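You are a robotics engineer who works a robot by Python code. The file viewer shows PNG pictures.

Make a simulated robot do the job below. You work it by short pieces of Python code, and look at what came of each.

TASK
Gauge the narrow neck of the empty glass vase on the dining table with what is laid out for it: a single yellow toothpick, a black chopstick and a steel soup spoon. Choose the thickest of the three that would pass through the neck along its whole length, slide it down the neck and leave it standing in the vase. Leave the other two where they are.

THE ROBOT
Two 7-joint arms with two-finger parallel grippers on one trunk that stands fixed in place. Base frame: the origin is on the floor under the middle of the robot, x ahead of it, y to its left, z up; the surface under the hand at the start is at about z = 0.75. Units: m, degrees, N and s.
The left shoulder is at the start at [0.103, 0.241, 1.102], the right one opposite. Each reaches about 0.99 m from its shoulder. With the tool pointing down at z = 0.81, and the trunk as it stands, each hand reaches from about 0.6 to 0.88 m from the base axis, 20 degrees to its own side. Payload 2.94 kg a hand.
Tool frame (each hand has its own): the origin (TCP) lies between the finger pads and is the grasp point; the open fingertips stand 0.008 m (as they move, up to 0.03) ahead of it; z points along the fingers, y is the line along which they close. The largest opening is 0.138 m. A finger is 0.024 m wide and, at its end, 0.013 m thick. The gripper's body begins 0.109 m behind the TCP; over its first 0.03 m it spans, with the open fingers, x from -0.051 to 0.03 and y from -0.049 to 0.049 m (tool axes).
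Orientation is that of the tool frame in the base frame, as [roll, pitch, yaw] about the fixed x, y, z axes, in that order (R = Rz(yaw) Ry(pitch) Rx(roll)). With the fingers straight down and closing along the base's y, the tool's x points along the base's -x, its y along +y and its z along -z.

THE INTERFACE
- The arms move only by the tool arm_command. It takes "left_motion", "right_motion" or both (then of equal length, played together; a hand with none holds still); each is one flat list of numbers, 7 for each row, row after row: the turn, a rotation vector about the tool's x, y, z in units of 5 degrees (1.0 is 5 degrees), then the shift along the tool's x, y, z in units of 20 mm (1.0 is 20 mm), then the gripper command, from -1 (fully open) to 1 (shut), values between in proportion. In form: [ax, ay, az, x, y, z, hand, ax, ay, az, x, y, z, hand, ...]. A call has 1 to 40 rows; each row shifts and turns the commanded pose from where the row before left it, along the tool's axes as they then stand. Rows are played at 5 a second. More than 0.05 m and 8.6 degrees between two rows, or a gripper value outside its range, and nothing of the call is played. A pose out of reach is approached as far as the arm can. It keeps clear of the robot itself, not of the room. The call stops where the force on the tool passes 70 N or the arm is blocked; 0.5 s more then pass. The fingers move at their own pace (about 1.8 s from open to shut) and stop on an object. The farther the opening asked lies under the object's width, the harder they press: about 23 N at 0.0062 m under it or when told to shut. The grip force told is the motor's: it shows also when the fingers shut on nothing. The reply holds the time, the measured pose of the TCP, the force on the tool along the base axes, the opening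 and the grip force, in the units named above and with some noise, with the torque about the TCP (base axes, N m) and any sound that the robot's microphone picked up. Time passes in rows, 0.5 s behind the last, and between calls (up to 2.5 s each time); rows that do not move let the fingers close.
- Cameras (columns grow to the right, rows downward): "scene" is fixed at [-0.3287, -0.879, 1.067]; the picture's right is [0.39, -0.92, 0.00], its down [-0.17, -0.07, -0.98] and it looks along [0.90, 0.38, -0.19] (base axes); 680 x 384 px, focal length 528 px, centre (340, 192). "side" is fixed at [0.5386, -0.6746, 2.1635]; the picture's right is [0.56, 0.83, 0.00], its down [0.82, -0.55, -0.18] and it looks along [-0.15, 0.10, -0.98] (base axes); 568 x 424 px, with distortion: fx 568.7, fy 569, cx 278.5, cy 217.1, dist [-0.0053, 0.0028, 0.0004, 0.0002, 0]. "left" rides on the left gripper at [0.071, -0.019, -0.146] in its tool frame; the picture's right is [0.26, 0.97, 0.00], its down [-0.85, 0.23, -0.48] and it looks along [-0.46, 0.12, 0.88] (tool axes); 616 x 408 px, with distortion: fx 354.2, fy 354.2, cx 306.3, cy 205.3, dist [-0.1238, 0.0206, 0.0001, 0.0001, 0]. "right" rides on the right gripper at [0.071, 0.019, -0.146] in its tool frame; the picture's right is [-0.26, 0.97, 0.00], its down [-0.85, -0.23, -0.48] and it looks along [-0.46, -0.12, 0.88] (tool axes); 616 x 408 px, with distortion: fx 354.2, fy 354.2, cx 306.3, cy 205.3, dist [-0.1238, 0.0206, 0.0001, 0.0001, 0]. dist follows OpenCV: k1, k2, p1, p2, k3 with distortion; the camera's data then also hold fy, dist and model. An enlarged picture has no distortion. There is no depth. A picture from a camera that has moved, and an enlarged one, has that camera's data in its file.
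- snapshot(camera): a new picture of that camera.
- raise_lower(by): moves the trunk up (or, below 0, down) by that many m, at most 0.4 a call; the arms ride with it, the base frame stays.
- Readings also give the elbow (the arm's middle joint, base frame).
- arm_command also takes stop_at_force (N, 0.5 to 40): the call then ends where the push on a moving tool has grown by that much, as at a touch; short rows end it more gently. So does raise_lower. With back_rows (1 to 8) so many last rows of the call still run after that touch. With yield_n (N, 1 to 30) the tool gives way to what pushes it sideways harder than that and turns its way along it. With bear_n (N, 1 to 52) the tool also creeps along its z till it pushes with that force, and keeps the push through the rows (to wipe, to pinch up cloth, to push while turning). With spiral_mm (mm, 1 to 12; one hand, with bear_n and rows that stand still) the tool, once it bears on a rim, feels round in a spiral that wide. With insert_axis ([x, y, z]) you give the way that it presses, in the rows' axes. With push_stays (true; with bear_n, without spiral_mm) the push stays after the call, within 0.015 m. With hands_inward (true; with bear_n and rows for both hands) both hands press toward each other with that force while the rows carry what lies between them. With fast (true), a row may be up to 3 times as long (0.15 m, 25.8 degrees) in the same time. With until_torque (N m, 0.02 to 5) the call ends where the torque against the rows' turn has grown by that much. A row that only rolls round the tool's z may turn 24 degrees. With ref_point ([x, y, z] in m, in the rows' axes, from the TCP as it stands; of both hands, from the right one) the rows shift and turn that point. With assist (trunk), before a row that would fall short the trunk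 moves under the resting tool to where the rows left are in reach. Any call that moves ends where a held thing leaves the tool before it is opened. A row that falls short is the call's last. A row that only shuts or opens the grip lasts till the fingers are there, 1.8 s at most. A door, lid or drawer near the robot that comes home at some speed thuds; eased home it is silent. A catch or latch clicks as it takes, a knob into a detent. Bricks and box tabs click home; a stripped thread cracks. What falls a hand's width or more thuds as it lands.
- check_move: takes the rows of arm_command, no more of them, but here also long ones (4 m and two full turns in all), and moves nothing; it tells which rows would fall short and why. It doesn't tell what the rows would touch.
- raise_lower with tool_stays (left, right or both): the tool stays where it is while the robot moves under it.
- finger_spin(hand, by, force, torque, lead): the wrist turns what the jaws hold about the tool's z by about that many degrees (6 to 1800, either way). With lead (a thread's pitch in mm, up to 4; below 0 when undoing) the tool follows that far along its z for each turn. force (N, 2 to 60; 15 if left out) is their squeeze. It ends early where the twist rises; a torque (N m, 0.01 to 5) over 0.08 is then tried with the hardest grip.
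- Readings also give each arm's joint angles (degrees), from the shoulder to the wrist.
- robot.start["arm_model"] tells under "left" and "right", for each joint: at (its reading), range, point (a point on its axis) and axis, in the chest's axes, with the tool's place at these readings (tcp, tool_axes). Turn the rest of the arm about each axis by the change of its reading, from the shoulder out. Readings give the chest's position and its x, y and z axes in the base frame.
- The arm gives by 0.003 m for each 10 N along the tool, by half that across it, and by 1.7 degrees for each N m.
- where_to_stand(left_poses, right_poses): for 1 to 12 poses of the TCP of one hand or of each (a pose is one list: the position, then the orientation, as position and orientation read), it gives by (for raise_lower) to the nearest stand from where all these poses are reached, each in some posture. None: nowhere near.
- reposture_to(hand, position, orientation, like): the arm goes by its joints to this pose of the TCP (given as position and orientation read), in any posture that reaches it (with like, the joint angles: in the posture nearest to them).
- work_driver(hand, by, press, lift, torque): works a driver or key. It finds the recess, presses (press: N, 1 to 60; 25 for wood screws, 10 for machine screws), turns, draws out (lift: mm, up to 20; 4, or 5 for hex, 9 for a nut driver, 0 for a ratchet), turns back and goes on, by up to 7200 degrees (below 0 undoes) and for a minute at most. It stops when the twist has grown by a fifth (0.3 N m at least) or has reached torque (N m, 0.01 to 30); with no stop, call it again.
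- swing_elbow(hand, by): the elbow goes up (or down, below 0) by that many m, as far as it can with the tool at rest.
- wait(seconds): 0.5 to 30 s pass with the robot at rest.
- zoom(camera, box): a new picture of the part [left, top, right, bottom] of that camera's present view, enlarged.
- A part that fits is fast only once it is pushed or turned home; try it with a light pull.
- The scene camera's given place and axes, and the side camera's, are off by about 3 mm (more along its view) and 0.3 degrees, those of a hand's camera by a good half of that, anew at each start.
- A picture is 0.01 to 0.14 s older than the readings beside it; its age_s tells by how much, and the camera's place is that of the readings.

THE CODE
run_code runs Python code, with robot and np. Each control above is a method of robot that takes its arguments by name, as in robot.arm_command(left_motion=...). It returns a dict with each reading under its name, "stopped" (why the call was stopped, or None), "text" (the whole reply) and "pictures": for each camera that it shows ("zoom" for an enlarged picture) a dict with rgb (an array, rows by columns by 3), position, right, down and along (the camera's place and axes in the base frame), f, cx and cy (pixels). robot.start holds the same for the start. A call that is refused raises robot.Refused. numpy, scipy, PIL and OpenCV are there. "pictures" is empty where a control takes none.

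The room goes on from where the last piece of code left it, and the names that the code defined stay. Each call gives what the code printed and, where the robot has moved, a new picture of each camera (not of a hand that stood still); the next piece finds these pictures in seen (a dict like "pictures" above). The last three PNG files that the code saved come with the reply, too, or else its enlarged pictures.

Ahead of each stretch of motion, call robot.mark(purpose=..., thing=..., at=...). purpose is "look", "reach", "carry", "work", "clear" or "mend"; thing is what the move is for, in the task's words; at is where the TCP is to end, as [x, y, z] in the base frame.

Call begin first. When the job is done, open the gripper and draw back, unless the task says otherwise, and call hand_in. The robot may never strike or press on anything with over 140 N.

Request:
begin()

```text
The code runs in /workdir/runs/start0.
clock: 0.0
left_position: [0.5065, -0.0642, 1.0462]
left_orientation: [-180.0, -0.1, -179.9]
left_wrist_force: [0.4, 0.1, 0.5]
left_moment: [0.0, 0.01, -0.01]
left_gripper_width: 0.1382
left_grip_force: 0.0
left_joint angles: [101.9, 28.3, -46.1, 104.6, 103.2, -115.0, 101.8]
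left_elbow: [0.4752, 0.262, 1.1505]
right_position: [0.3914, -0.5869, 1.0637]
right_orientation: [-180.0, 0.0, 180.0]
right_wrist_force: [0.2, 0.4, 0.6]
right_moment: [-0.02, -0.01, 0.0]
right_gripper_width: 0.1379
right_grip_force: 0.0
right_joint angles: [41.3, 137.1, -31.7, 109.7, 131.9, -84.3, 3.8]
right_elbow: [0.0376, -0.5219, 1.3347]
trunk travel left (down, up): [-0.254, 0.48]
chest position: [0.0579, -0.0002, 1.0849]
chest axes: [[0.9869, 0.0001, -0.1613], [0.0, 1.0, 0.0004], [0.1613, -0.0004, 0.9869]]
at 0 s; pictures: scene, right, left, side
```

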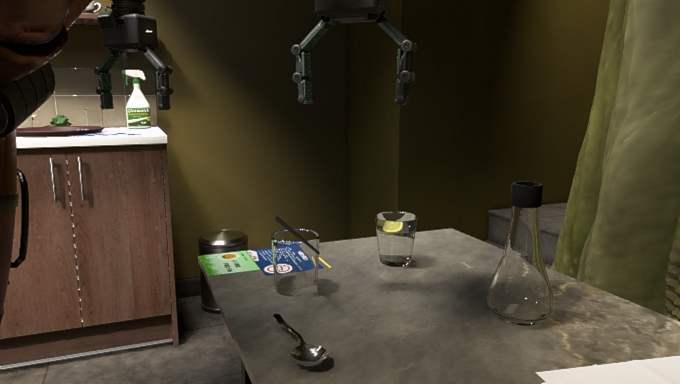

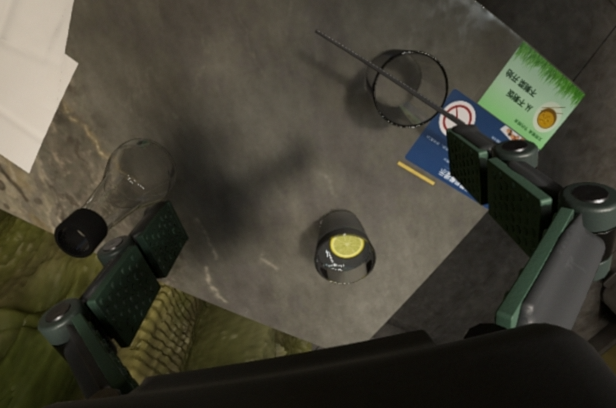

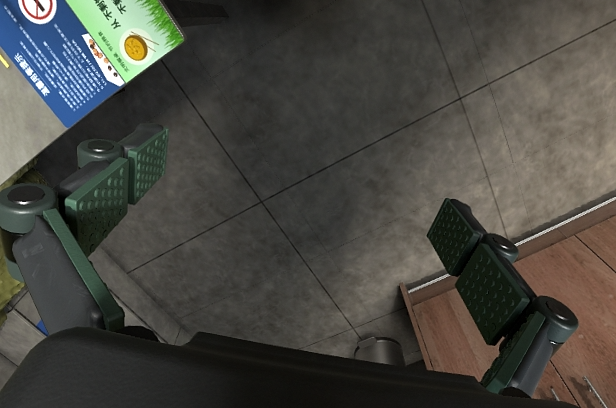

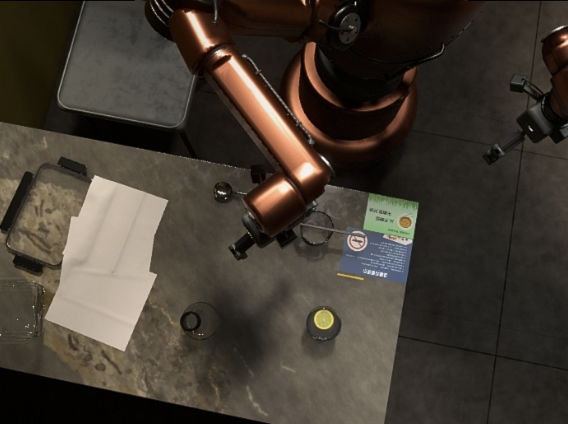

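```python
print(robot.start.keys())
for k,v in robot.start['pictures'].items():
    print(k,{a:(b if a!='rgb' else b.shape) for a,b in v.items()})
print(robot.start['arm_model'])
z1=robot.zoom(camera='scene',box=[440,170,610,335])
z2=robot.zoom(camera='scene',box=[250,200,360,310])
z3=robot.zoom(camera='scene',box=[250,300,360,384])
print({a:(b if a!='rgb' else b.shape) for a,b in z1['pictures']['zoom'].items()})
print(z1['text'])
```

```text
dict_keys(['stopped', 'text', 'clock', 'left_position', 'left_orientation', 'left_wrist_force', 'left_moment', 'left_gripper_width', 'left_grip_force', 'left_joint angles', 'left_elbow', 'right_position', 'right_orientation', 'right_wrist_force', 'right_moment', 'right_gripper_width', 'right_grip_force', 'right_joint angles', 'right_elbow', 'trunk travel left (down, up)', 'chest position', 'chest axes', 'pictures', 'arm_model'])
scene {'position': array([-0.3287, -0.879 ,  1.067 ]), 'right': array([ 0.3916, -0.9201,  0.    ]), 'down': array([-0.1726, -0.0735, -0.9822]), 'along': array([ 0.9038,  0.3847, -0.1876]), 'f': 527.5, 'cx': 340.0, 'cy': 192.0, 'age_s': 0.088, 'rgb': (384, 680, 3)}
right {'position': array([ 0.3201, -0.5695,  1.2088]), 'right': array([2.618e-01, 9.651e-01, 4.000e-04]), 'down': array([ 0.8495, -0.2307,  0.4745]), 'along': array([ 0.4579, -0.1239, -0.8803]), 'f': 354.2, 'cx': 306.3, 'cy': 205.3, 'fy': 354.2, 'dist': array([-1.238e-01,  2.060e-02,  1.000e-04,  1.000e-04,  0.000e+00]), 'model': 'radial', 'age_s': 0.045, 'rgb': (408, 616, 3)}
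left {'position': array([ 0.435 , -0.0834,  1.1927]), 'right': array([-2.616e-01,  9.652e-01,  9.000e-04]), 'down': array([0.8494, 0.2297, 0.475 ]), 'along': array([ 0.4582,  0.1249, -0.88  ]), 'f': 354.2, 'cx': 306.3, 'cy': 205.3, 'fy': 354.2, 'dist': array([-1.238e-01,  2.060e-02,  1.000e-04,  1.000e-04,  0.000e+00]), 'model': 'radial', 'age_s': 0.034, 'rgb': (408, 616, 3)}
side {'position': array([ 0.5386, -0.6746,  2.1635]), 'right': array([0.5576, 0.8301, 0.    ]), 'down': array([ 0.8172, -0.5489, -0.1758]), 'along': array([-0.1459,  0.098 , -0.9844]), 'f': 568.7, 'cx': 278.5, 'cy': 217.1, 'fy': 569.0, 'dist': array([-0.0053,  0.0028,  0.0004,  0.0002,  0.    ]), 'model': 'radial', 'age_s': 0.045, 'rgb': (424, 568, 3)}
{'left': {'at': [101.95, 28.29, -46.14, 104.62, 103.18, -115.02, 101.77], 'range': [[-66.0, 170.0], [-23.0, 147.0], [-147.0, 147.0], [2.0, 144.0], [-164.0, 164.0], [-115.0, 115.0], [-172.0, 172.0]], 'point': [[0.0196, 0.1753, 0.0], [0.041, 0.2415, 0.0252], [0.1488, 0.2554, 0.0534], [0.4002, 0.2599, 0.1341], [0.4019, 0.1585, 0.1884], [0.4065, -0.0633, 0.2899], [0.4154, -0.0633, 0.2356]], 'axis': [[0.0, -0.9554, -0.2952], [-0.2073, -0.2888, 0.9347], [-0.96, -0.124, -0.2512], [0.2801, -0.4496, -0.8482], [0.2497, 0.8873, -0.3878], [-0.9664, 0.203, -0.1579], [-0.1613, 0.0001, 0.9869]], 'slides': [False, False, False, False, False, False, False], 'tcp': [0.448, -0.0633, 0.0362], 'tool_axes': [[-0.9869, -0.001, -0.1613], [-0.001, 1.0, -0.0002], [0.1613, -0.0001, -0.9869]]}, 'right': {'at': [41.28, 137.08, -31.74, 109.73, 131.88, -84.32, 3.84], 'range': [[-66.0, 170.0], [-23.0, 147.0], [-147.0, 147.0], [2.0, 144.0], [-164.0, 164.0], [-115.0, 115.0], [-172.0, 172.0]], 'point': [[0.0196, -0.1745, 0.0002], [0.034, -0.2469, 0.0054], [-0.0029, -0.3274, 0.0744], [-0.0594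, -0.5213, 0.2444], [0.051, -0.5373, 0.2727], [0.2894, -0.5868, 0.2881], [0.2982, -0.5869, 0.2338]], 'axis': [[-0.0002, -0.9552, 0.2959], [-0.7513, -0.1951, -0.6304], [-0.329, -0.7173, 0.6142], [-0.0912, 0.6715, 0.7354], [0.9958, 0.0671, 0.0622], [0.0665, -0.9977, 0.0115], [0.1612, -0.0006, -0.9869]], 'slides': [False, False, False, False, False, False, False], 'tcp': [0.3308, -0.587, 0.0344], 'tool_axes': [[-0.9869, -0.0005, -0.1612], [-0.0004, 1.0, -0.0007], [0.1612, -0.0006, -0.9869]]}}
{'position': array([-0.3287, -0.879 ,  1.067 ]), 'right': array([ 0.3916, -0.9201,  0.    ]), 'down': array([-0.1726, -0.0735, -0.9822]), 'along': array([ 0.9038,  0.3847, -0.1876]), 'f': 1227.7, 'cx': -90.5, 'cy': 51.2, 'age_s': 0.088, 'rgb': (384, 680, 3)}
2.33 times; it has an f, cx and cy of its own
at 0 s; pictures: 002_zoom.png, 003_zoom.png, 004_zoom.png
```

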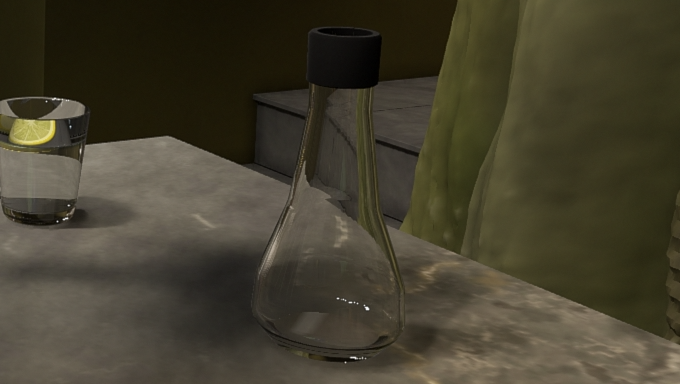

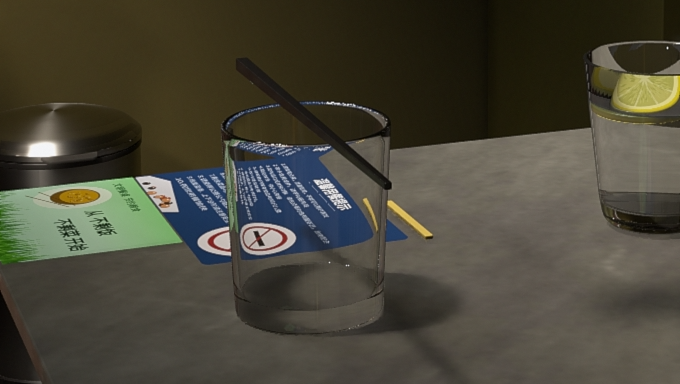

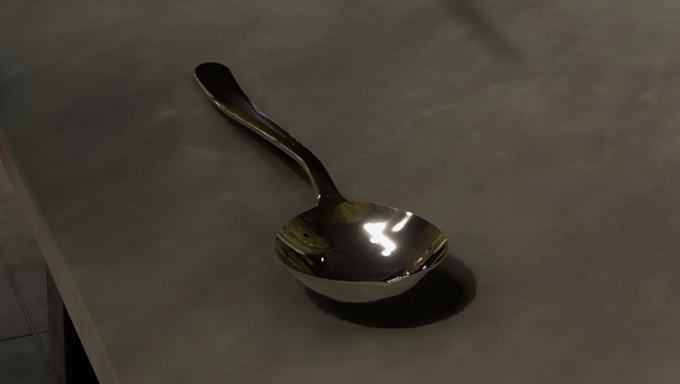

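```python
from PIL import Image
import cv2
Z={}
def zm(name,cam,box,gain=1.0):
    r=robot.zoom(camera=cam,box=box)
    p=r['pictures']['zoom']; Z[name]=p
    im=(255*(p['rgb']/255.)**(1/gain)).astype(np.uint8)
    Image.fromarray(im).save(name+'.png')
    print(name,r['text'],p['rgb'].shape,p['f'],p['cx'],p['cy'])
    return p
zm('v_scene','scene',[480,170,574,230],1.8)
zm('v_side','side',[160,290,240,355],1.8)
zm('v_right','right',[35,195,135,270],1.8)
```

```text
v_scene 6.40 times; it has an f, cx and cy of its own (384, 680, 3) 3376.1 -856.8 140.8
v_side 6.48 times; it has an f, cx and cy of its own (421, 568, 3) 3683.2 792.5 -472.0
v_right 5.04 times; it has an f, cx and cy of its own (411, 616, 3) 1785.3 1495.8 56.4
at 0 s; pictures: v_scene.png, v_side.png, v_right.png
```

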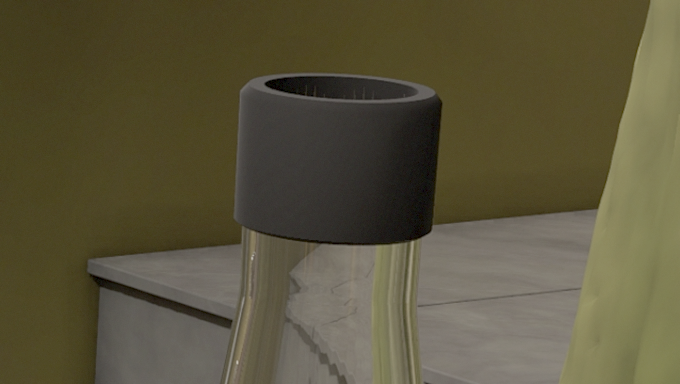

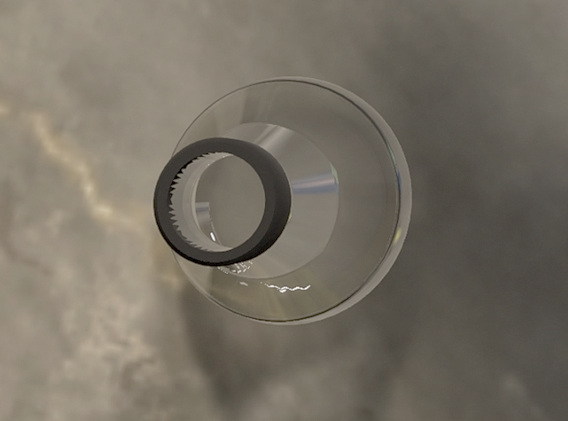

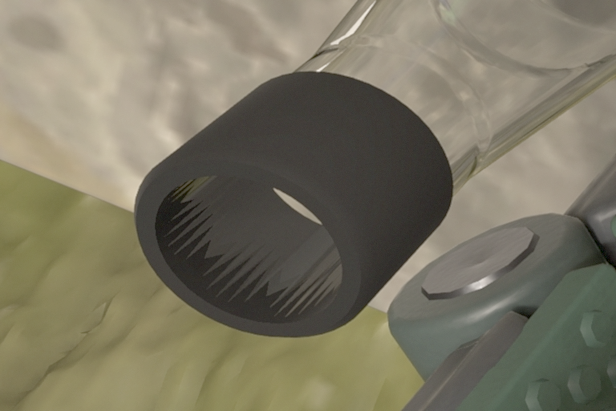

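```python
def ray(p,u,v):
    if 'dist' in p and p.get('dist') is not None and np.any(p['dist']):
        K=np.array([[p['f'],0,p['cx']],[0,p.get('fy',p['f']),p['cy']],[0,0,1]])
        x,y=cv2.undistortPoints(np.array([[[u,v]]],float),K,np.array(p['dist']))[0,0]
    else:
        x=(u-p['cx'])/p['f']; y=(v-p['cy'])/p.get('fy',p['f'])
    d=np.array(p['along'])+x*np.array(p['right'])+y*np.array(p['down'])
    return np.array(p['position']),d/np.linalg.norm(d)
def tri(*rays):
    A=np.zeros((3,3));b=np.zeros(3)
    for o,d in rays:
        M=np.eye(3)-np.outer(d,d);A+=M;b+=M@o
    x=np.linalg.solve(A,b)
    return x,[round(float(np.linalg.norm(np.cross(x-o,d))),4) for o,d in rays]
def onz(p,u,v,z):
    o,d=ray(p,u,v);return o+d*(z-o[2])/d[2]
def proj(p,X):
    q=np.array(X)-p['position'];zz=q@p['along'];x=q@p['right']/zz;y=q@p['down']/zz
    if 'dist' in p and p.get('dist') is not None:
        k=p['dist'];r2=x*x+y*y;s=1+k[0]*r2+k[1]*r2*r2;x*=s;y*=s
    return np.array([p['cx']+p['f']*x,p['cy']+p.get('fy',p['f'])*y])
np.set_printoptions(precision=4,suppress=True)
M,e=tri(ray(Z['v_scene'],341,88),ray(Z['v_side'],217,202),ray(Z['v_right'],249,249));print(M,e)
print(tri(ray(Z['v_scene'],341,88),ray(Z['v_side'],217,202)))
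print(tri(ray(Z['v_scene'],341,88),ray(Z['v_right'],249,249)))
print(tri(ray(Z['v_side'],217,202),ray(Z['v_right'],249,249)))
print('inner',np.linalg.norm(onz(Z['v_side'],168,202,M[2])-onz(Z['v_side'],266,202,M[2])))
zm('c_right','right',[300,15,480,150],1.5)
zm('c_side','side',[280,190,380,265],1.5)
zm('s_side','side',[195,160,295,235],1.5)
```

```text
[ 0.4383 -0.8346  0.9409] [0.0008, 0.0011, 0.0005]
(array([ 0.4382, -0.8345,  0.9405]), [0.0009, 0.0009])
(array([ 0.4386, -0.8354,  0.9406]), [0.0001, 0.0001])
(array([ 0.4381, -0.8335,  0.9425]), [0.0003, 0.0003])
inner 0.03200063601587035
c_right 2.76 times; it has an f, cx and cy of its own (411, 616, 3) 978.6 59.7 563.8
c_side 5.62 times; it has an f, cx and cy of its own (421, 568, 3) 3197.5 -5.6 152.2
s_side 5.62 times; it has an f, cx and cy of its own (421, 568, 3) 3194.0 472.3 320.8
at 0 s; pictures: c_right.png, c_side.png, s_side.png
```

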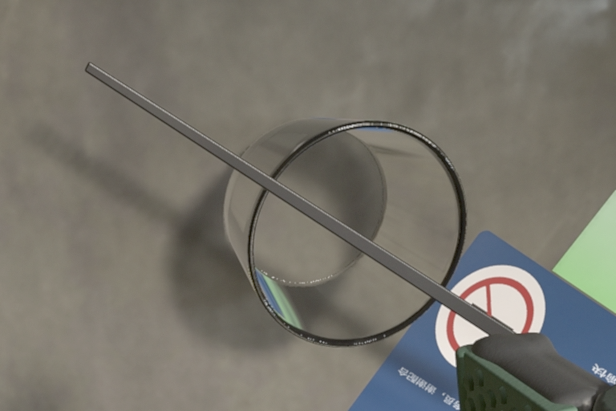

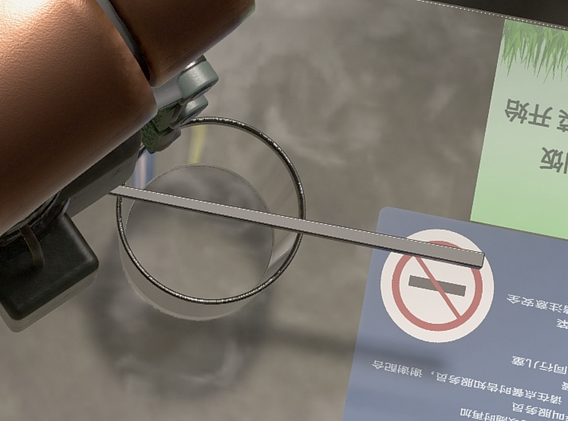

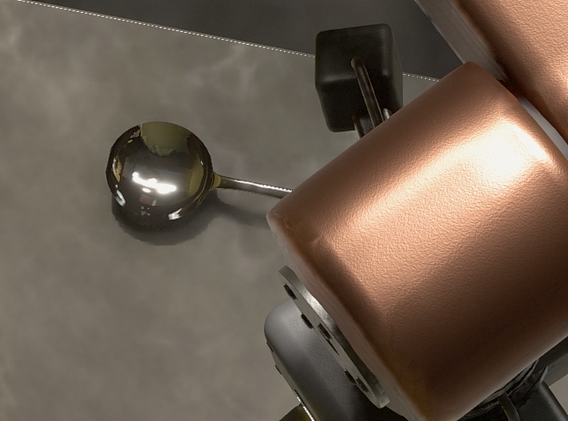

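```python
p=Z['s_side']
print('bowl',np.linalg.norm(onz(p,163,121,0.765)-onz(p,153,221,0.765)), onz(p,158,170,.765))
zm('c_scene','scene',[262,208,342,270],1.6)
zm('c_scene2','scene',[255,205,345,300],1.6)
zm('vb_scene','scene',[470,240,570,335],1.6)
```

```text
bowl 0.04609749069791053 [ 0.1957 -0.6141  0.765 ]
c_scene 6.19 times; it has an f, cx and cy of its own (384, 680, 3) 3267.2 575.4 -99.1
c_scene2 4.04 times; it has an f, cx and cy of its own (384, 680, 3) 2132.3 501.7 -52.5
vb_scene 4.04 times; it has an f, cx and cy of its own (384, 680, 3) 2132.3 -387.6 -194.0
at 0 s; pictures: c_scene.png, c_scene2.png, vb_scene.png
```

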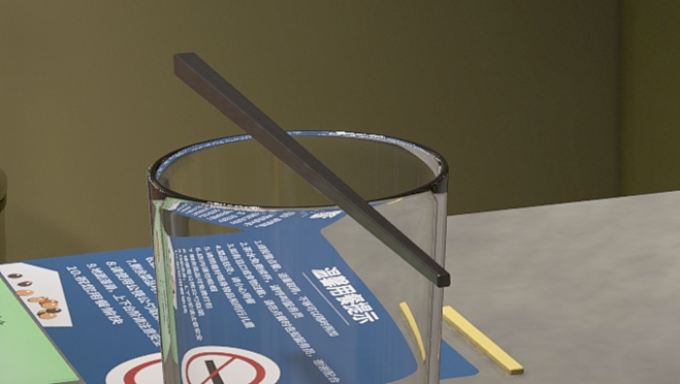

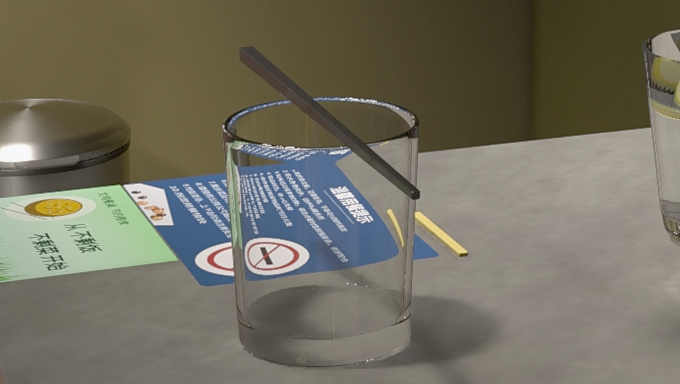

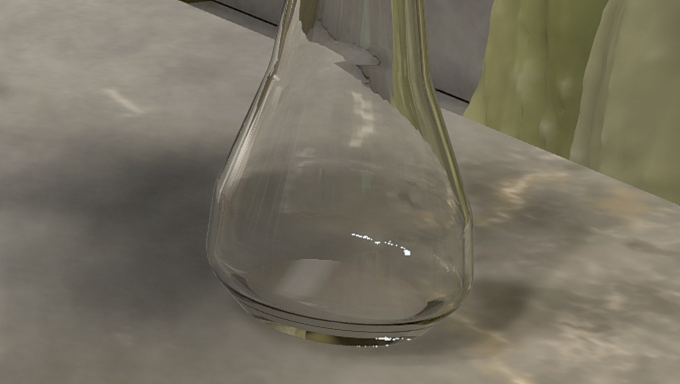

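```python
thin,e=tri(ray(Z['c_scene'],443,280),ray(Z['c_right'],88,67));print('thin',thin,e)
thick,e=tri(ray(Z['c_scene'],185,64),ray(Z['c_side'],484,260));print('thick',thick,e)
print(np.linalg.norm(thick-thin), (thick-thin)/np.linalg.norm(thick-thin))
G,e=tri(ray(Z['c_scene'],298,171),ray(Z['c_side'],211,210),ray(Z['c_right'],357,233));print('glass',G,e)
for u,v in [(117,210),(305,210),(211,118),(211,303)]: print(onz(Z['c_side'],u,v,G[2]))
for u,v in [(120,191),(302,226),(484,260)]: print('side',onz(Z['c_side'],u,v,thick[2]))
for u,v in [(88,67),(270,184),(440,293),(500,330)]: print('right',onz(Z['c_right'],u,v,thick[2]))
# table height from toothpick
S=robot.start['pictures']
print(tri(ray(Z['c_scene'],517,371),ray(S['right'],398,163),ray(S['side'],337,274)))
print(onz(Z['vb_scene'],338,345,0.75), onz(Z['c_scene2'],325,364,0.75))
print('lemon glass',tri(ray(S['scene'],396,215),ray(S['right'],345,258),ray(S['side'],323,324)))
for u,v in [(0,122),(420,200),(385,423),(0,368),(300,420)]: print(onz(S['side'],u,v,0.75))
```

```text
thin [ 0.3318 -0.5633  0.8374] [0.0009, 0.0009]
thick [ 0.4954 -0.3998  0.8373] [0.002, 0.002]
0.23128525451985602 [ 0.7071  0.7071 -0.0003]
glass [ 0.4122 -0.4813  0.8339] [0.0022, 0.0013, 0.0021]
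[ 0.3908 -0.5132  0.8339]
[ 0.435  -0.4475  0.8339]
[ 0.3805 -0.4579  0.8339]
[ 0.4454 -0.5027  0.8339]
side [ 0.3852 -0.508   0.8373]
side [ 0.4401 -0.453   0.8373]
side [ 0.4944 -0.3979  0.8373]
right [ 0.3314 -0.5625  0.8373]
right [ 0.3845 -0.5091  0.8373]
right [ 0.4393 -0.4538  0.8373]
right [ 0.4595 -0.4328  0.8373]
(array([ 0.5299, -0.4929,  0.7434]), [0.0015, 0.0011, 0.001])
[ 0.3938 -0.8404  0.75  ] [ 0.3711 -0.5059  0.75  ]
lemon glass (array([ 0.6046, -0.5956,  0.8364]), [0.0015, 0.0026, 0.0013])
[-0.2848 -0.9962  0.75  ]
[ 0.4928 -0.2111  0.75  ]
[ 0.8816 -0.6007  0.75  ]
[ 0.2611 -1.2981  0.75  ]
[ 0.7635 -0.7642  0.75  ]
at 0 s; pictures: none, as the robot has not moved
```

```python
from scipy.spatial.transform import Rotation as Rot, Slerp
def Rrpy(o): return Rot.from_euler('xyz',o,degrees=True)
def frame(x,z):
    x=np.array(x,float);z=np.array(z,float);x/=np.linalg.norm(x);z/=np.linalg.norm(z)
    return Rot.from_matrix(np.c_[x,np.cross(z,x),z])
def rows_from(p0,R0,poses):
    out=[];p=np.array(p0,float);R=R0
    for (q,Q,g) in poses:
        rv=(R.inv()*Q).as_rotvec(degrees=True)/5
        sh=R.inv().apply(np.array(q)-p)/0.02
        out+=list(rv)+list(sh)+[g];p=np.array(q);R=Q
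    return [float(a) for a in out]
thin=np.array([0.3316,-0.5628,0.8373]);thick=np.array([0.4947,-0.3985,0.8373])
u=(thick-thin)/np.linalg.norm(thick-thin)
Pg=thick-0.015*u
Rg=frame(-u,[0,0,-1])
p0=np.array(robot.start['right_position']);R0=Rrpy(robot.start['right_orientation'])
print(Pg,Rg.as_euler('xyz',degrees=True))
for az in [15,0,-15,-30,-45,-60]:
    Rv=frame([0,0,-1],[np.cos(np.radians(az)),np.sin(np.radians(az)),0])
    poses=[(Pg+[0,0,.07],Rg,0.2),(Pg,Rg,0.2),(Pg+[0,0,.08],Rg,1),([M[0],M[1],1.19],Rv,1),([M[0],M[1],0.96],Rv,1),(np.array([M[0],M[1],1.0])-0.12*Rv.apply([0,0,1]),Rv,0)]
    r=robot.check_move(right_motion=rows_from(p0,R0,poses))
    print(az,np.degrees((Rg.inv()*Rv).magnitude()),r['text'])
print(r.keys())
```

```text
[ 0.4841 -0.4091  0.8373] [-180.      0.   -134.79]
15 93.8937529290675 every row is in reach
0 98.49625892763694 every row is in reach
-15 104.57154702250999 every row is in reach
-30 111.86133165976445 every row is in reach
-45 120.12131863754115 every row is in reach
-60 129.1371471653968 every row is in reach
dict_keys(['stopped', 'text', 'every row is in reach', 'pictures'])
at 0 s; pictures: scene, side
```

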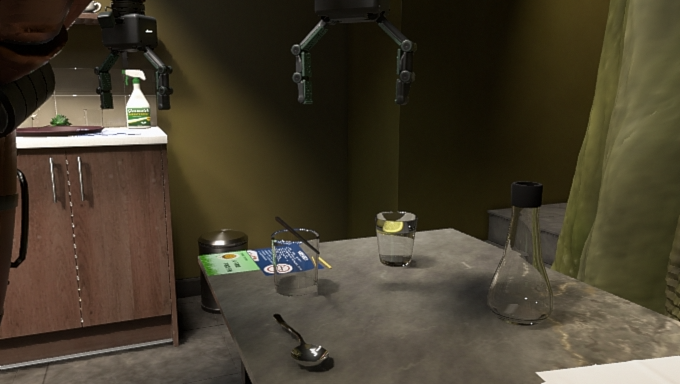

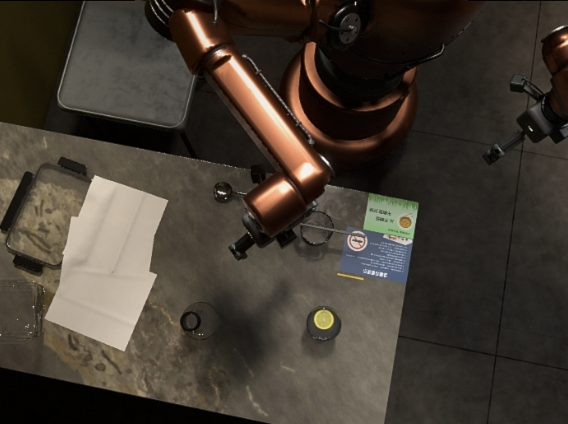

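```python
def ease(t): return t*t*(3-2*t)
def bez(P,t):
    P=[np.array(a,float) for a in P]
    while len(P)>1: P=[(1-t)*a+t*b for a,b in zip(P[:-1],P[1:])]
    return P[0]
def slerp(A,B,t): return A*Rot.from_rotvec((A.inv()*B).as_rotvec()*t)
cmd={'p':p0.copy(),'R':R0}
def lim(rows):
    a=np.array(rows).reshape(-1,7);return np.linalg.norm(a[:,:3],axis=1).max()*5,np.linalg.norm(a[:,3:6],axis=1).max()*.02
def play(poses,**kw):
    rows=rows_from(cmd['p'],cmd['R'],poses);print('row max',lim(rows))
    r=robot.arm_command(right_motion=rows,**kw)
    if r['stopped']:
        cmd['p']=np.array(r['right_position']);cmd['R']=Rrpy(r['right_orientation'])
    else:
        cmd['p']=np.array(poses[-1][0]);cmd['R']=poses[-1][1]
    print(r['text']);return r
pre=Pg+[0,0,0.06]
N=13
poses=[]
for i in range(1,N+1):
    s=ease(i/N)
    poses.append((bez([p0,pre+[0,0,0.11],pre],s),slerp(R0,Rg,ease(min(1,i/(N-2)))),-1+1.42*min(1,i/(N-3))))
robot.mark(purpose='reach',thing='black chopstick',at=[float(a) for a in Pg])
r=play(poses)
```

```text
row max (np.float64(6.148016789576331), np.float64(0.033642209483959296))
clock: 3.2
left_position: [0.5068, -0.064, 1.0464]
left_orientation: [179.9, -0.1, -179.9]
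left_wrist_force: [0.4, 0.3, -0.1]
left_moment: [-0.04, 0.0, -0.02]
left_gripper_width: 0.1382
left_grip_force: 0.0
left_joint angles: [101.9, 28.3, -46.2, 104.5, 103.2, -115.0, 101.7]
left_elbow: [0.4754, 0.2609, 1.1526]
right_position: [0.4835, -0.4109, 0.8959]
right_orientation: [179.9, 0.0, -134.9]
right_wrist_force: [-0.3, 0.5, 0.1]
right_moment: [0.03, -0.03, -0.02]
right_gripper_width: 0.0396
right_grip_force: 0.0
right_joint angles: [37.2, 90.8, -14.8, 128.8, 98.9, -97.4, 4.8]
right_elbow: [0.1872, -0.6103, 1.1056]
right joints allow a turn about the tool's z of: [160.0, -170.0]
trunk travel left (down, up): [-0.254, 0.48]
chest position: [0.0579, -0.0002, 1.0851]
chest axes: [[0.9869, 0.0001, -0.1612], [0.0, 1.0, 0.0003], [0.1612, -0.0003, 0.9869]]
at 3 s; pictures: scene, right, side
```

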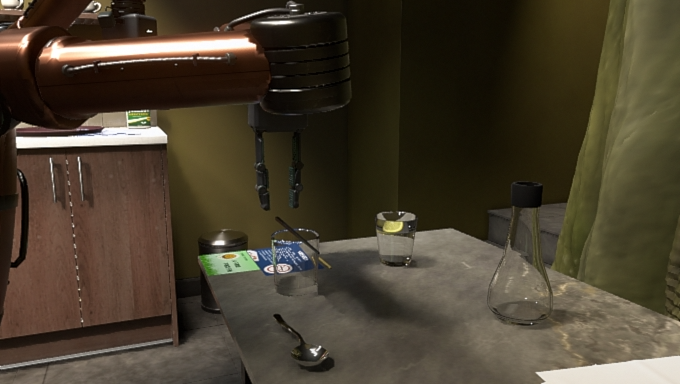

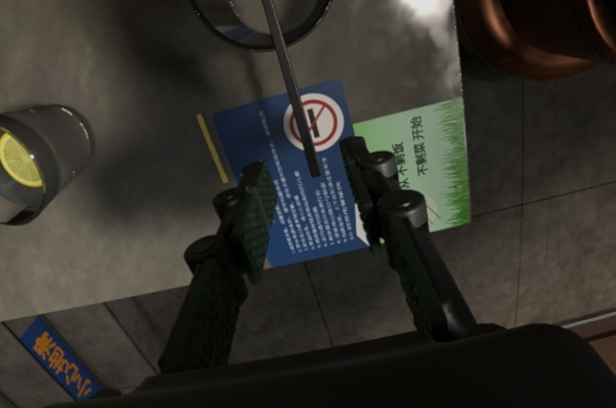

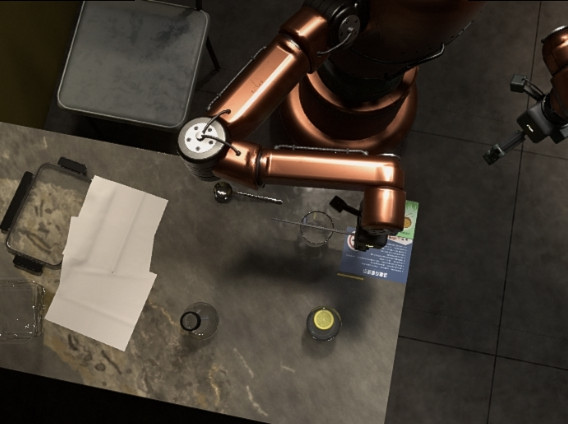

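```python
zm('g_right','right',[220,60,400,200],1.8)
zm('g_scene','scene',[240,165,330,240],1.8)
zm('g_side','side',[205,170,305,245],1.6)
print(proj(Z['g_right'],thick),proj(Z['g_right'],thick-0.05*u),proj(Z['g_scene'],r['right_position']))
```

```text
g_right 2.84 times; it has an f, cx and cy of its own (411, 616, 3) 1006.7 296.9 425.6
g_scene 5.12 times; it has an f, cx and cy of its own (384, 680, 3) 2700.9 621.6 138.2
g_side 5.62 times; it has an f, cx and cy of its own (421, 568, 3) 3194.0 415.9 264.4
[323.0209 346.2731] [259.8377 123.8432] [300.0833 119.5422]
at 3 s; pictures: g_right.png, g_scene.png, g_side.png
```

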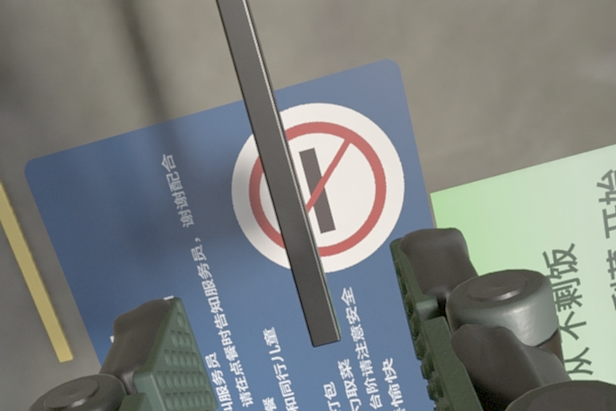

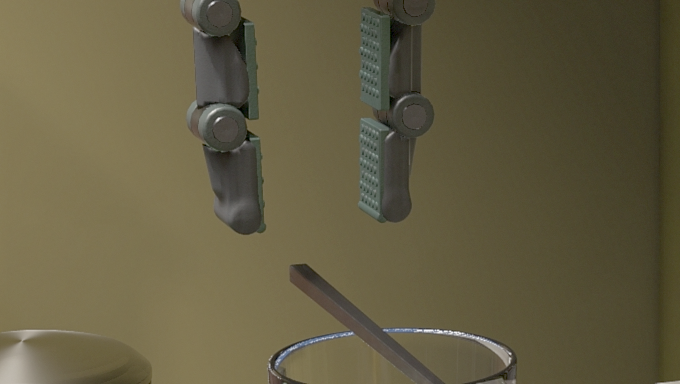

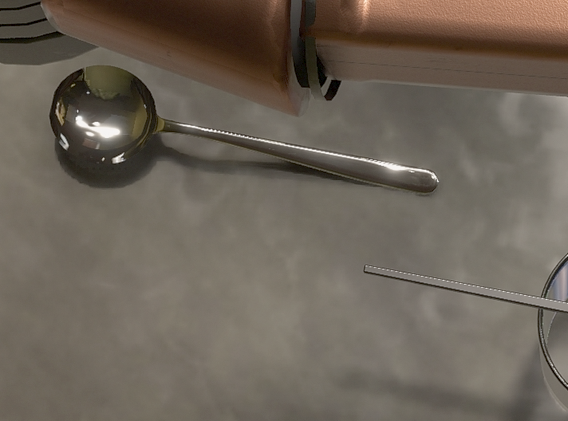

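```python
from scipy.optimize import least_squares
A1=dict(seen); r1=r
zm('f_right','right',[200,120,420,270],2.0)
zm('t_side','side',[325,215,425,290],1.5)
zm('t_scene','scene',[240,230,345,290],1.5)
```

```text
f_right 2.69 times; it has an f, cx and cy of its own (411, 616, 3) 951.5 297.6 233.7
t_side 5.62 times; it has an f, cx and cy of its own (421, 568, 3) 3194.0 -258.3 11.9
t_scene 6.40 times; it has an f, cx and cy of its own (384, 680, 3) 3376.1 644.0 -243.2
at 3 s; pictures: f_right.png, t_side.png, t_scene.png
```

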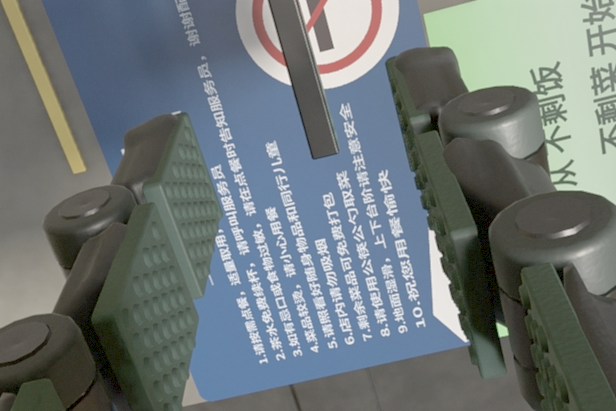

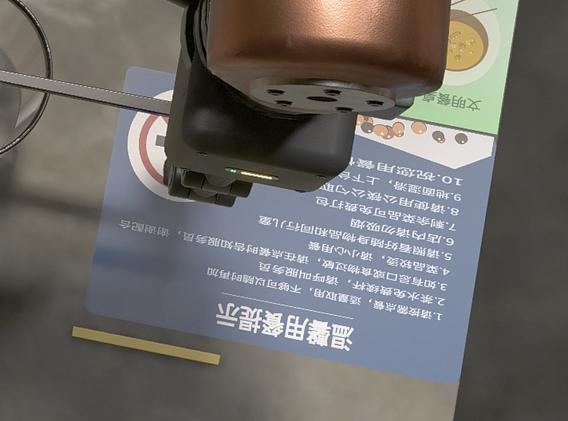

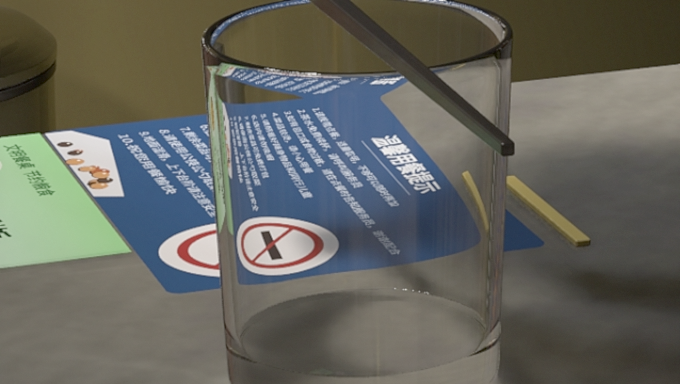

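```python
obs={
 'thin':[('scene',Z['c_scene'],443,280),('hand',Z['c_right'],88,67),('side',Z['g_side'],364,269)],
 'thicktop':[('scene',Z['c_scene'],184,53.5),('side',Z['c_side'],484,259),('hand',Z['g_right'],327,344)],
 'mouth':[('scene',Z['v_scene'],341,88),('side',Z['v_side'],217,202),('hand',Z['v_right'],249,249)],
 'glass':[('scene',Z['c_scene'],298,170),('side',Z['c_side'],211,210),('hand',Z['c_right'],357,233)],
 'tp1':[('scene',Z['t_scene'],584,240),('side',Z['t_side'],73,331),('hand',A1['right'],199,114),('hand',S['right'],398,163)],
 'tp2':[('scene',Z['t_scene'],509,177),('side',Z['t_side'],220,360),('hand',Z['f_right'],79,172),('hand',S['right'],434,183)],
 'c1':[('scene',Z['t_scene'],166,294),('side',Z['t_side'],128,66),('hand',Z['g_right'],396,55),('hand',Z['c_right'],483,228)],
 'c2':[('scene',Z['t_scene'],548,246),('side',Z['t_side'],82,312),('hand',Z['g_right'],21,162)],
 'p1':[('scene',Z['g_scene'],381,223),('hand',Z['f_right'],186,113)],
 'p2':[('scene',Z['g_scene'],360,211),('hand',Z['f_right'],222,207)],
 'p3':[('scene',Z['g_scene'],380,127),('hand',Z['f_right'],160,186)],
 'p4':[('scene',Z['g_scene'],360,118),('hand',Z['f_right'],200,298)],
}
def corr(p,c):
    q=dict(p);B=np.c_[p['right'],p['down'],p['along']]
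    B2=B@Rot.from_rotvec(c[:3]).as_matrix()
    q['right'],q['down'],q['along']=B2.T;q['position']=np.array(p['position'])+B@c[3:];return q
names=list(obs);X0=np.array([tri(*[ray(p,a,b) for _,p,a,b in obs[n]])[0] for n in names])
ci={'scene':0,'side':1,'hand':2}
sig=np.array([[.004]*3+[.003,.003,.006],[.004]*3+[.003,.003,.006],[.0025]*3+[.0015,.0015,.003]])
pT=np.array(r1['right_position']);RT=Rrpy(r1['right_orientation'])
def res(v):
    C=v[:18].reshape(3,6);X=v[18:].reshape(-1,3);o=list((C/sig).ravel())
    for n,x in zip(names,X):
        for c,p,a,b in obs[n]:
            s=2.0 if n not in('glass',) else 4
            if c=='hand': s*=1.5 if p['f']>400 else 0.7
            o+=list((proj(corr(p,C[ci[c]]),x)-[a,b])/s)
    T={n:RT.inv().apply(x-pT) for n,x in zip(names,X)}
    o+=[(T[n][1]+0.0200)/0.0015 for n in('p1','p2','p3','p4')]
    o+=[(T['p1'][0]+T['p2'][0])/0.002,(T['p3'][0]+T['p4'][0])/0.002]
    o+=[((T['p1'][2]+T['p2'][2])/2-0.029)/0.002]
    return np.array(o)
sol=least_squares(res,np.r_[np.zeros(18),X0.ravel()],x_scale=0.001)
C=sol.x[:18].reshape(3,6);X=dict(zip(names,sol.x[18:].reshape(-1,3)))
print(sol.cost,C/sig)
for n,x0 in zip(names,X0): print(n,x0,X[n],RT.inv().apply(X[n]-pT))
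```

```text
8.559930189210286 [[ 0.8448 -0.8869 -0.7248 -0.2406 -0.7388  0.0367]
 [ 0.4579 -0.2989 -0.5235 -0.0126 -0.025   0.6371]
 [ 0.612  -0.0632 -0.2134  0.1981  0.465  -0.8091]]
thin [ 0.3318 -0.5628  0.8374] [ 0.3297 -0.562   0.8427] [0.2156 0.0022 0.0532]
thicktop [ 0.4941 -0.3996  0.8403] [ 0.4906 -0.3999  0.8464] [-0.0128  0.0026  0.0495]
mouth [ 0.4383 -0.8346  0.9409] [ 0.4364 -0.8317  0.9462] [ 0.3314 -0.2636 -0.0508]
glass [ 0.4121 -0.4814  0.8342] [ 0.4096 -0.4811  0.8401] [0.1019 0.0027 0.0558]
tp1 [ 0.5295 -0.4925  0.7437] [ 0.5258 -0.4921  0.7507] [ 0.0277 -0.0875  0.1451]
tp2 [ 0.5764 -0.4456  0.7429] [ 0.5722 -0.4458  0.7502] [-0.0379 -0.0877  0.1455]
c1 [ 0.4446 -0.4033  0.7429] [ 0.4415 -0.4034  0.749 ] [0.0243 0.0347 0.1469]
c2 [ 0.5245 -0.4838  0.742 ] [ 0.5209 -0.4831  0.7491] [ 0.0248 -0.0777  0.1466]
p1 [ 0.4931 -0.4349  0.8586] [ 0.4898 -0.4338  0.8648] [ 0.0118 -0.0207  0.031 ]
p2 [ 0.5084 -0.4183  0.8585] [ 0.5049 -0.4176  0.8647] [-0.0104 -0.0199  0.0311]
p3 [ 0.4935 -0.4353  0.893 ] [ 0.4899 -0.4344  0.8991] [ 0.0121 -0.0211 -0.0032]
p4 [ 0.5107 -0.4184  0.8922] [ 0.5066 -0.4179  0.8984] [-0.0114 -0.0213 -0.0026]
at 3 s; pictures: none, as the robot has not moved
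```

```python
hc=corr(Z['f_right'],C[2])
o,d=ray(hc,388,60);ot=RT.inv().apply(o-pT);dt=RT.inv().apply(d);print('right pad corner',ot+dt*(0.031-ot[2])/dt[2])
thin=X['thin'].copy();thick=X['thicktop']-[0,0,0.003];M=X['mouth'].copy()
u=thick-thin;L=np.linalg.norm(u);u[2]=0;u/=np.linalg.norm(u)
Pg=thick-0.012*u+[0,0,0.015]
Rg=frame(-u,[0,0,-1])
print(L,Pg,Rg.as_euler('xyz',degrees=True))
cmd['p']=pT.copy();cmd['R']=RT
N=5
poses=[(pT+(Pg-pT)*ease(i/N),slerp(RT,Rg,i/N),0.42+0.25*i/N) for i in range(1,N+1)]
poses+=[(Pg,Rg,0.8),(Pg,Rg,1.0),(Pg,Rg,1.0)]
robot.mark(purpose='reach',thing='black chopstick',at=[float(a) for a in Pg])
r=play(poses)
```

```text
right pad corner [0.012  0.0211 0.031 ]
0.2283923794711698 [ 0.4821 -0.4084  0.8584] [-180.        0.     -134.7809]
row max (np.float64(0.03110941824215379), np.float64(0.011117138533989705))
clock: 5.9
left_position: [0.5068, -0.064, 1.0463]
left_orientation: [179.9, -0.1, -179.9]
left_wrist_force: [0.3, -0.2, -0.4]
left_mean force: [0.21, -0.11, 0.37]
left_moment: [0.01, -0.03, 0.03]
left_gripper_width: 0.1382
left_grip_force: 0.0
left_joint angles: [101.9, 28.3, -46.2, 104.6, 103.2, -115.0, 101.7]
left_elbow: [0.4754, 0.2609, 1.1526]
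right_position: [0.4825, -0.4078, 0.8588]
right_orientation: [179.8, -0.1, -134.9]
right_wrist_force: [0.3, -0.9, 0.8]
right_mean force: [0.27, 0.55, 0.18]
right_moment: [0.0, 0.01, 0.01]
right_gripper_width: 0.0062
right_grip_force: 21.9
right_joint angles: [34.1, 89.0, -17.2, 129.8, 94.3, -94.6, 5.2]
right_elbow: [0.1896, -0.6124, 1.0879]
right joints allow a turn about the tool's z of: [160.0, -170.0]
trunk travel left (down, up): [-0.254, 0.48]
chest position: [0.0579, -0.0002, 1.0851]
chest axes: [[0.9869, 0.0001, -0.1612], [0.0, 1.0, 0.0003], [0.1612, -0.0003, 0.9869]]
at 6 s; pictures: scene, right, side
```

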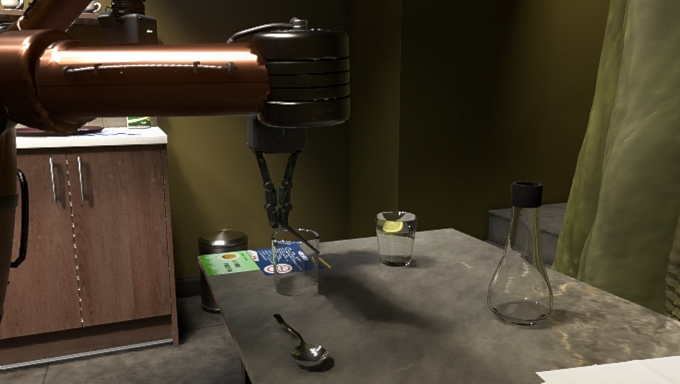

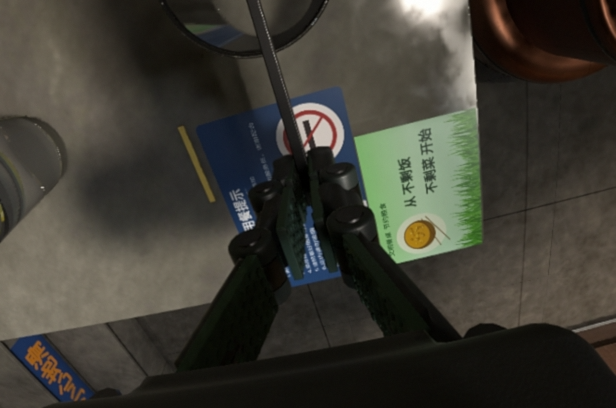

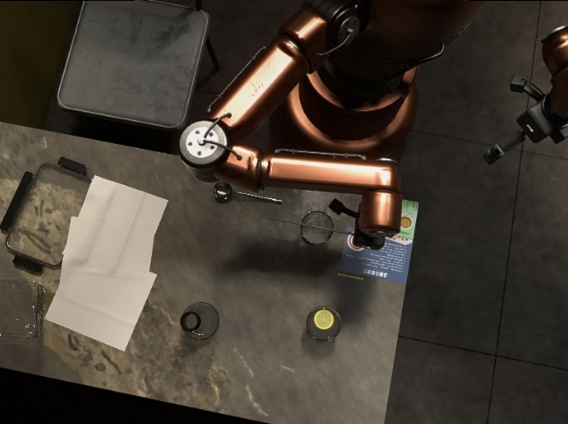

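```python
r2=r
zm('h_right','right',[230,100,390,230],2.0)
zm('h_scene','scene',[262,208,342,270],1.6)
zm('h_side','side',[265,190,365,265],1.6)
```

```text
h_right 3.11 times; it has an f, cx and cy of its own (411, 616, 3) 1101.5 296.0 333.2
h_scene 6.19 times; it has an f, cx and cy of its own (384, 680, 3) 3267.2 575.4 -99.1
h_side 5.62 times; it has an f, cx and cy of its own (421, 568, 3) 3194.0 78.9 152.0
at 6 s; pictures: h_right.png, h_scene.png, h_side.png
```

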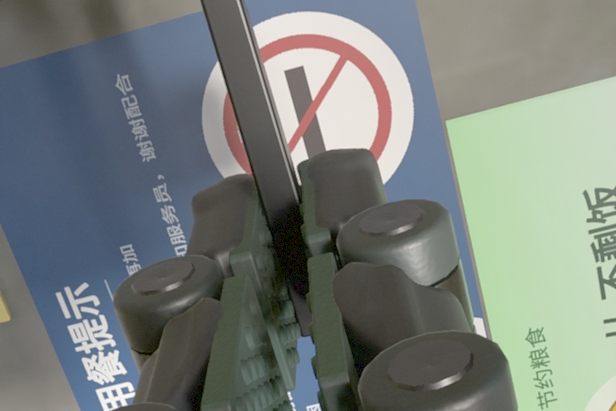

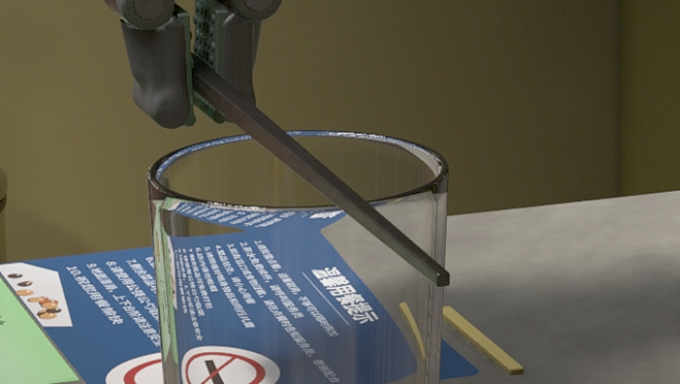

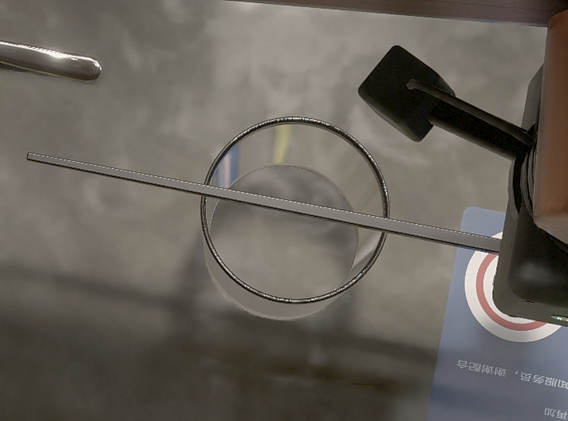

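```python
am=robot.start['arm_model']['right']
cp=np.array(r2['chest position']);CA=np.array(r2['chest axes']).T
def fk(q):
    R=np.eye(3);t=np.zeros(3);pts=[];ax=[]
    for i in range(7):
        a=np.array(am['axis'][i]);a/=np.linalg.norm(a);p=np.array(am['point'][i])
        pts.append(cp+CA@(R@p+t));ax.append(CA@R@a)
        Ri=Rot.from_rotvec(a*np.radians(q[i]-am['at'][i])).as_matrix()
        t=R@(p-Ri@p)+t;R=R@Ri
    return cp+CA@(R@np.array(am['tcp'])+t),Rot.from_matrix(CA@R@np.array(am['tool_axes']).T),np.array(pts),np.array(ax)
def ik(q,P,Q):
    q=np.array(q,float)
    for _ in range(30):
        p,R,pts,ax=fk(q);e=np.r_[P-p,0.3*(Q*R.inv()).as_rotvec()]
        J=np.r_[np.cross(ax,p-pts).T,0.3*ax.T]
        q+=np.degrees(J.T@np.linalg.solve(J@J.T+1e-4*np.eye(6),e))
    return q
q2=r2['right_joint angles'];print(fk(q2)[0],fk(q2)[2][3])
p2=np.array(r2['right_position']);R2=Rrpy(r2['right_orientation'])
tipT=Rg.inv().apply(thin-Pg);print(tipT)
def carry(az,N=26):
    Rv=frame([0,0,-1],[np.cos(np.radians(az)),np.sin(np.radians(az)),0])
    end=M+[0,0,0.02];P=[]
    for i in range(1,N+1):
        s=ease(i/N)
        tip=bez([thin,thin+[0,0,0.16],end+[0,0,0.07],end],s)
        Q=slerp(Rg,Rv,ease(np.clip((i-3)/(N-3),0,1)))
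        P.append((tip-Q.apply(tipT),Q,1.0))
    return P,Rv
for az in [15,0,-15,-30,-45,-60]:
    P,Rv=carry(az);q=q2;qs=[]
    for p,Q,g in P: q=ik(q,p,Q);qs.append(q)
    e1=fk(q)[2][3];q1=q
    for k in range(10): q=ik(q,P[-1][0]-[0,0,0.021*(k+1)],Rv);qs.append(q)
    qs=np.array(qs)
    print(az,lim(rows_from(Pg,Rg,P)),'\n',q1.round(),e1,'\n',q.round(),fk(q)[2][3],'\n travel',np.abs(np.diff(qs,axis=0)).sum(0).round(),'min j6',np.abs(qs[:,5]).min().round())
```

```text
[ 0.4816 -0.4076  0.8611] [ 0.1876 -0.6103  1.089 ]
[ 0.2164 -0.      0.0157]
15 (np.float64(6.119797331194481), np.float64(0.04187745147009535)) 
 [ 18.  70.  83.  70.  94. -96. -40.] [ 0.1352 -0.6069  0.9821] 
 [ 15.  52.  85.  69.  93. -97. -58.] [ 0.1273 -0.5596  0.876 ] 
 travel [ 37.  65. 102.  68.  29.  34.  63.] min j6 87.0
0 (np.float64(6.419835139963413), np.float64(0.04243073415470794)) 
 [ 17.  60.  82.  92.  82. -86. -28.] [ 0.1359 -0.585   0.9234] 
 [ 15.  40.  85.  91.  84. -85. -48.] [ 0.1271 -0.5106  0.8164] 
 travel [ 34.  77. 102.  52.  38.  41.  53.] min j6 85.0
-15 (np.float64(6.8158532716261995), np.float64(0.0430406547705625)) 
 [ 15.  54.  77. 107.  66. -77. -15.] [ 0.1327 -0.5648  0.8854] 
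 [ 12.  31.  79. 107.  70. -69. -38.] [ 0.116  -0.4658  0.7772] 
 travel [33. 85. 96. 45. 55. 53. 44.] min j6 69.0
-30 (np.float64(7.291017651835744), np.float64(0.04372171355195575)) 
 [ 11.  50.  68. 117.  44. -69.   1.] [ 0.1174 -0.5535  0.8653] 
 [  6.  26.  66. 117.  47. -51. -18.] [ 0.0787 -0.4374  0.757 ] 
 travel [37. 90. 88. 41. 73. 66. 36.] min j6 51.0
-45 (np.float64(7.829407063504343), np.float64(0.04448995612837685)) 
 [  9.  51.  57. 121.  19. -68.  20.] [ 0.1083 -0.5544  0.8653] 
 [  3.  25.  52. 119.  10. -43.  13.] [ 0.0653 -0.4271  0.7516] 
 travel [ 39.  94.  79.  38. 100.  74.  30.] min j6 43.0
-60 (np.float64(8.417051585080552), np.float64(0.04536295113414913)) 
 [  5.  57.  44. 119.  -2. -75.  41.] [ 0.0966 -0.5741  0.8949] 
 [ -1.  31.  37. 114. -25. -50.  50.] [ 0.0447 -0.4605  0.7736] 
 travel [ 41.  96.  73.  34. 136.  73.  48.] min j6 50.0
at 6 s; pictures: none, as the robot has not moved
```

```python
P,Rv=carry(15,N=28)
for p,Q,g in P[::3]: print(p,p+Q.apply(tipT))
c=robot.check_move(right_motion=rows_from(cmd['p'],cmd['R'],P+[(P[-1][0]-[0,0,0.22],Rv,1.0)]));print(c['text'])
if 'every row is in reach' in c['text']:
    robot.mark(purpose='carry',thing='black chopstick',at=[float(a) for a in P[-1][0]])
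    r=play(P);r3=r
    print(P[-1][0],Rv.as_matrix(),Rrpy(r['right_orientation']).as_matrix())
```

```text
[ 0.4822 -0.4084  0.8602] [ 0.3297 -0.562   0.8445]
[ 0.4833 -0.4112  0.8854] [ 0.3307 -0.5644  0.8682]
[ 0.4909 -0.4319  0.9469] [ 0.3367 -0.5797  0.9086]
[ 0.5031 -0.4831  1.029 ] [ 0.3516 -0.6174  0.951 ]
[ 0.5116 -0.5638  1.1093] [ 0.3745 -0.6753  0.9835]
[ 0.5077 -0.6579  1.1691] [ 0.3998 -0.7393  0.9994]
[ 0.4886 -0.7424  1.1987] [ 0.4205 -0.7915  0.9986]
[ 0.4596 -0.8     1.2008] [ 0.4322 -0.8213  0.9867]
[ 0.4327 -0.8283  1.1895] [ 0.436  -0.8309  0.9726]
[ 0.4212 -0.8358  1.1826] [ 0.4364 -0.8317  0.9662]
every row is in reach
row max (np.float64(5.630758816325971), np.float64(0.03883204211873509))
clock: 12.3
left_position: [0.5068, -0.0642, 1.0464]
left_orientation: [179.9, -0.1, -179.9]
left_wrist_force: [-0.4, -0.5, 1.1]
left_moment: [0.0, 0.0, 0.02]
left_gripper_width: 0.1382
left_grip_force: 0.1
left_joint angles: [101.9, 28.3, -46.1, 104.6, 103.2, -115.1, 101.7]
left_elbow: [0.4739, 0.2619, 1.1544]
right_position: [0.422, -0.8347, 1.1835]
right_orientation: [-119.7, 89.9, -104.6]
right_wrist_force: [-0.7, 0.5, 0.5]
right_moment: [0.03, 0.02, -0.01]
right_gripper_width: 0.0062
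right_grip_force: 21.9
right_joint angles: [16.2, 69.8, 83.1, 70.2, 96.3, -94.9, -39.9]
right_elbow: [0.1271, -0.6092, 0.9823]
right joints allow a turn about the tool's z of: [240.0, -130.0]
trunk travel left (down, up): [-0.254, 0.48]
chest position: [0.0578, -0.0004, 1.0851]
chest axes: [[0.9869, 0.0001, -0.1611], [0.0, 1.0, 0.0006], [0.1611, -0.0005, 0.9869]]
[ 0.4212 -0.8358  1.1826] [[ 0.     -0.2588  0.9659]
 [ 0.      0.9659  0.2588]
 [-1.      0.      0.    ]] [[-0.0004 -0.2605  0.9655]
 [-0.0017  0.9655  0.2605]
 [-1.     -0.0015 -0.0009]]
at 12 s; pictures: scene, right, side
```

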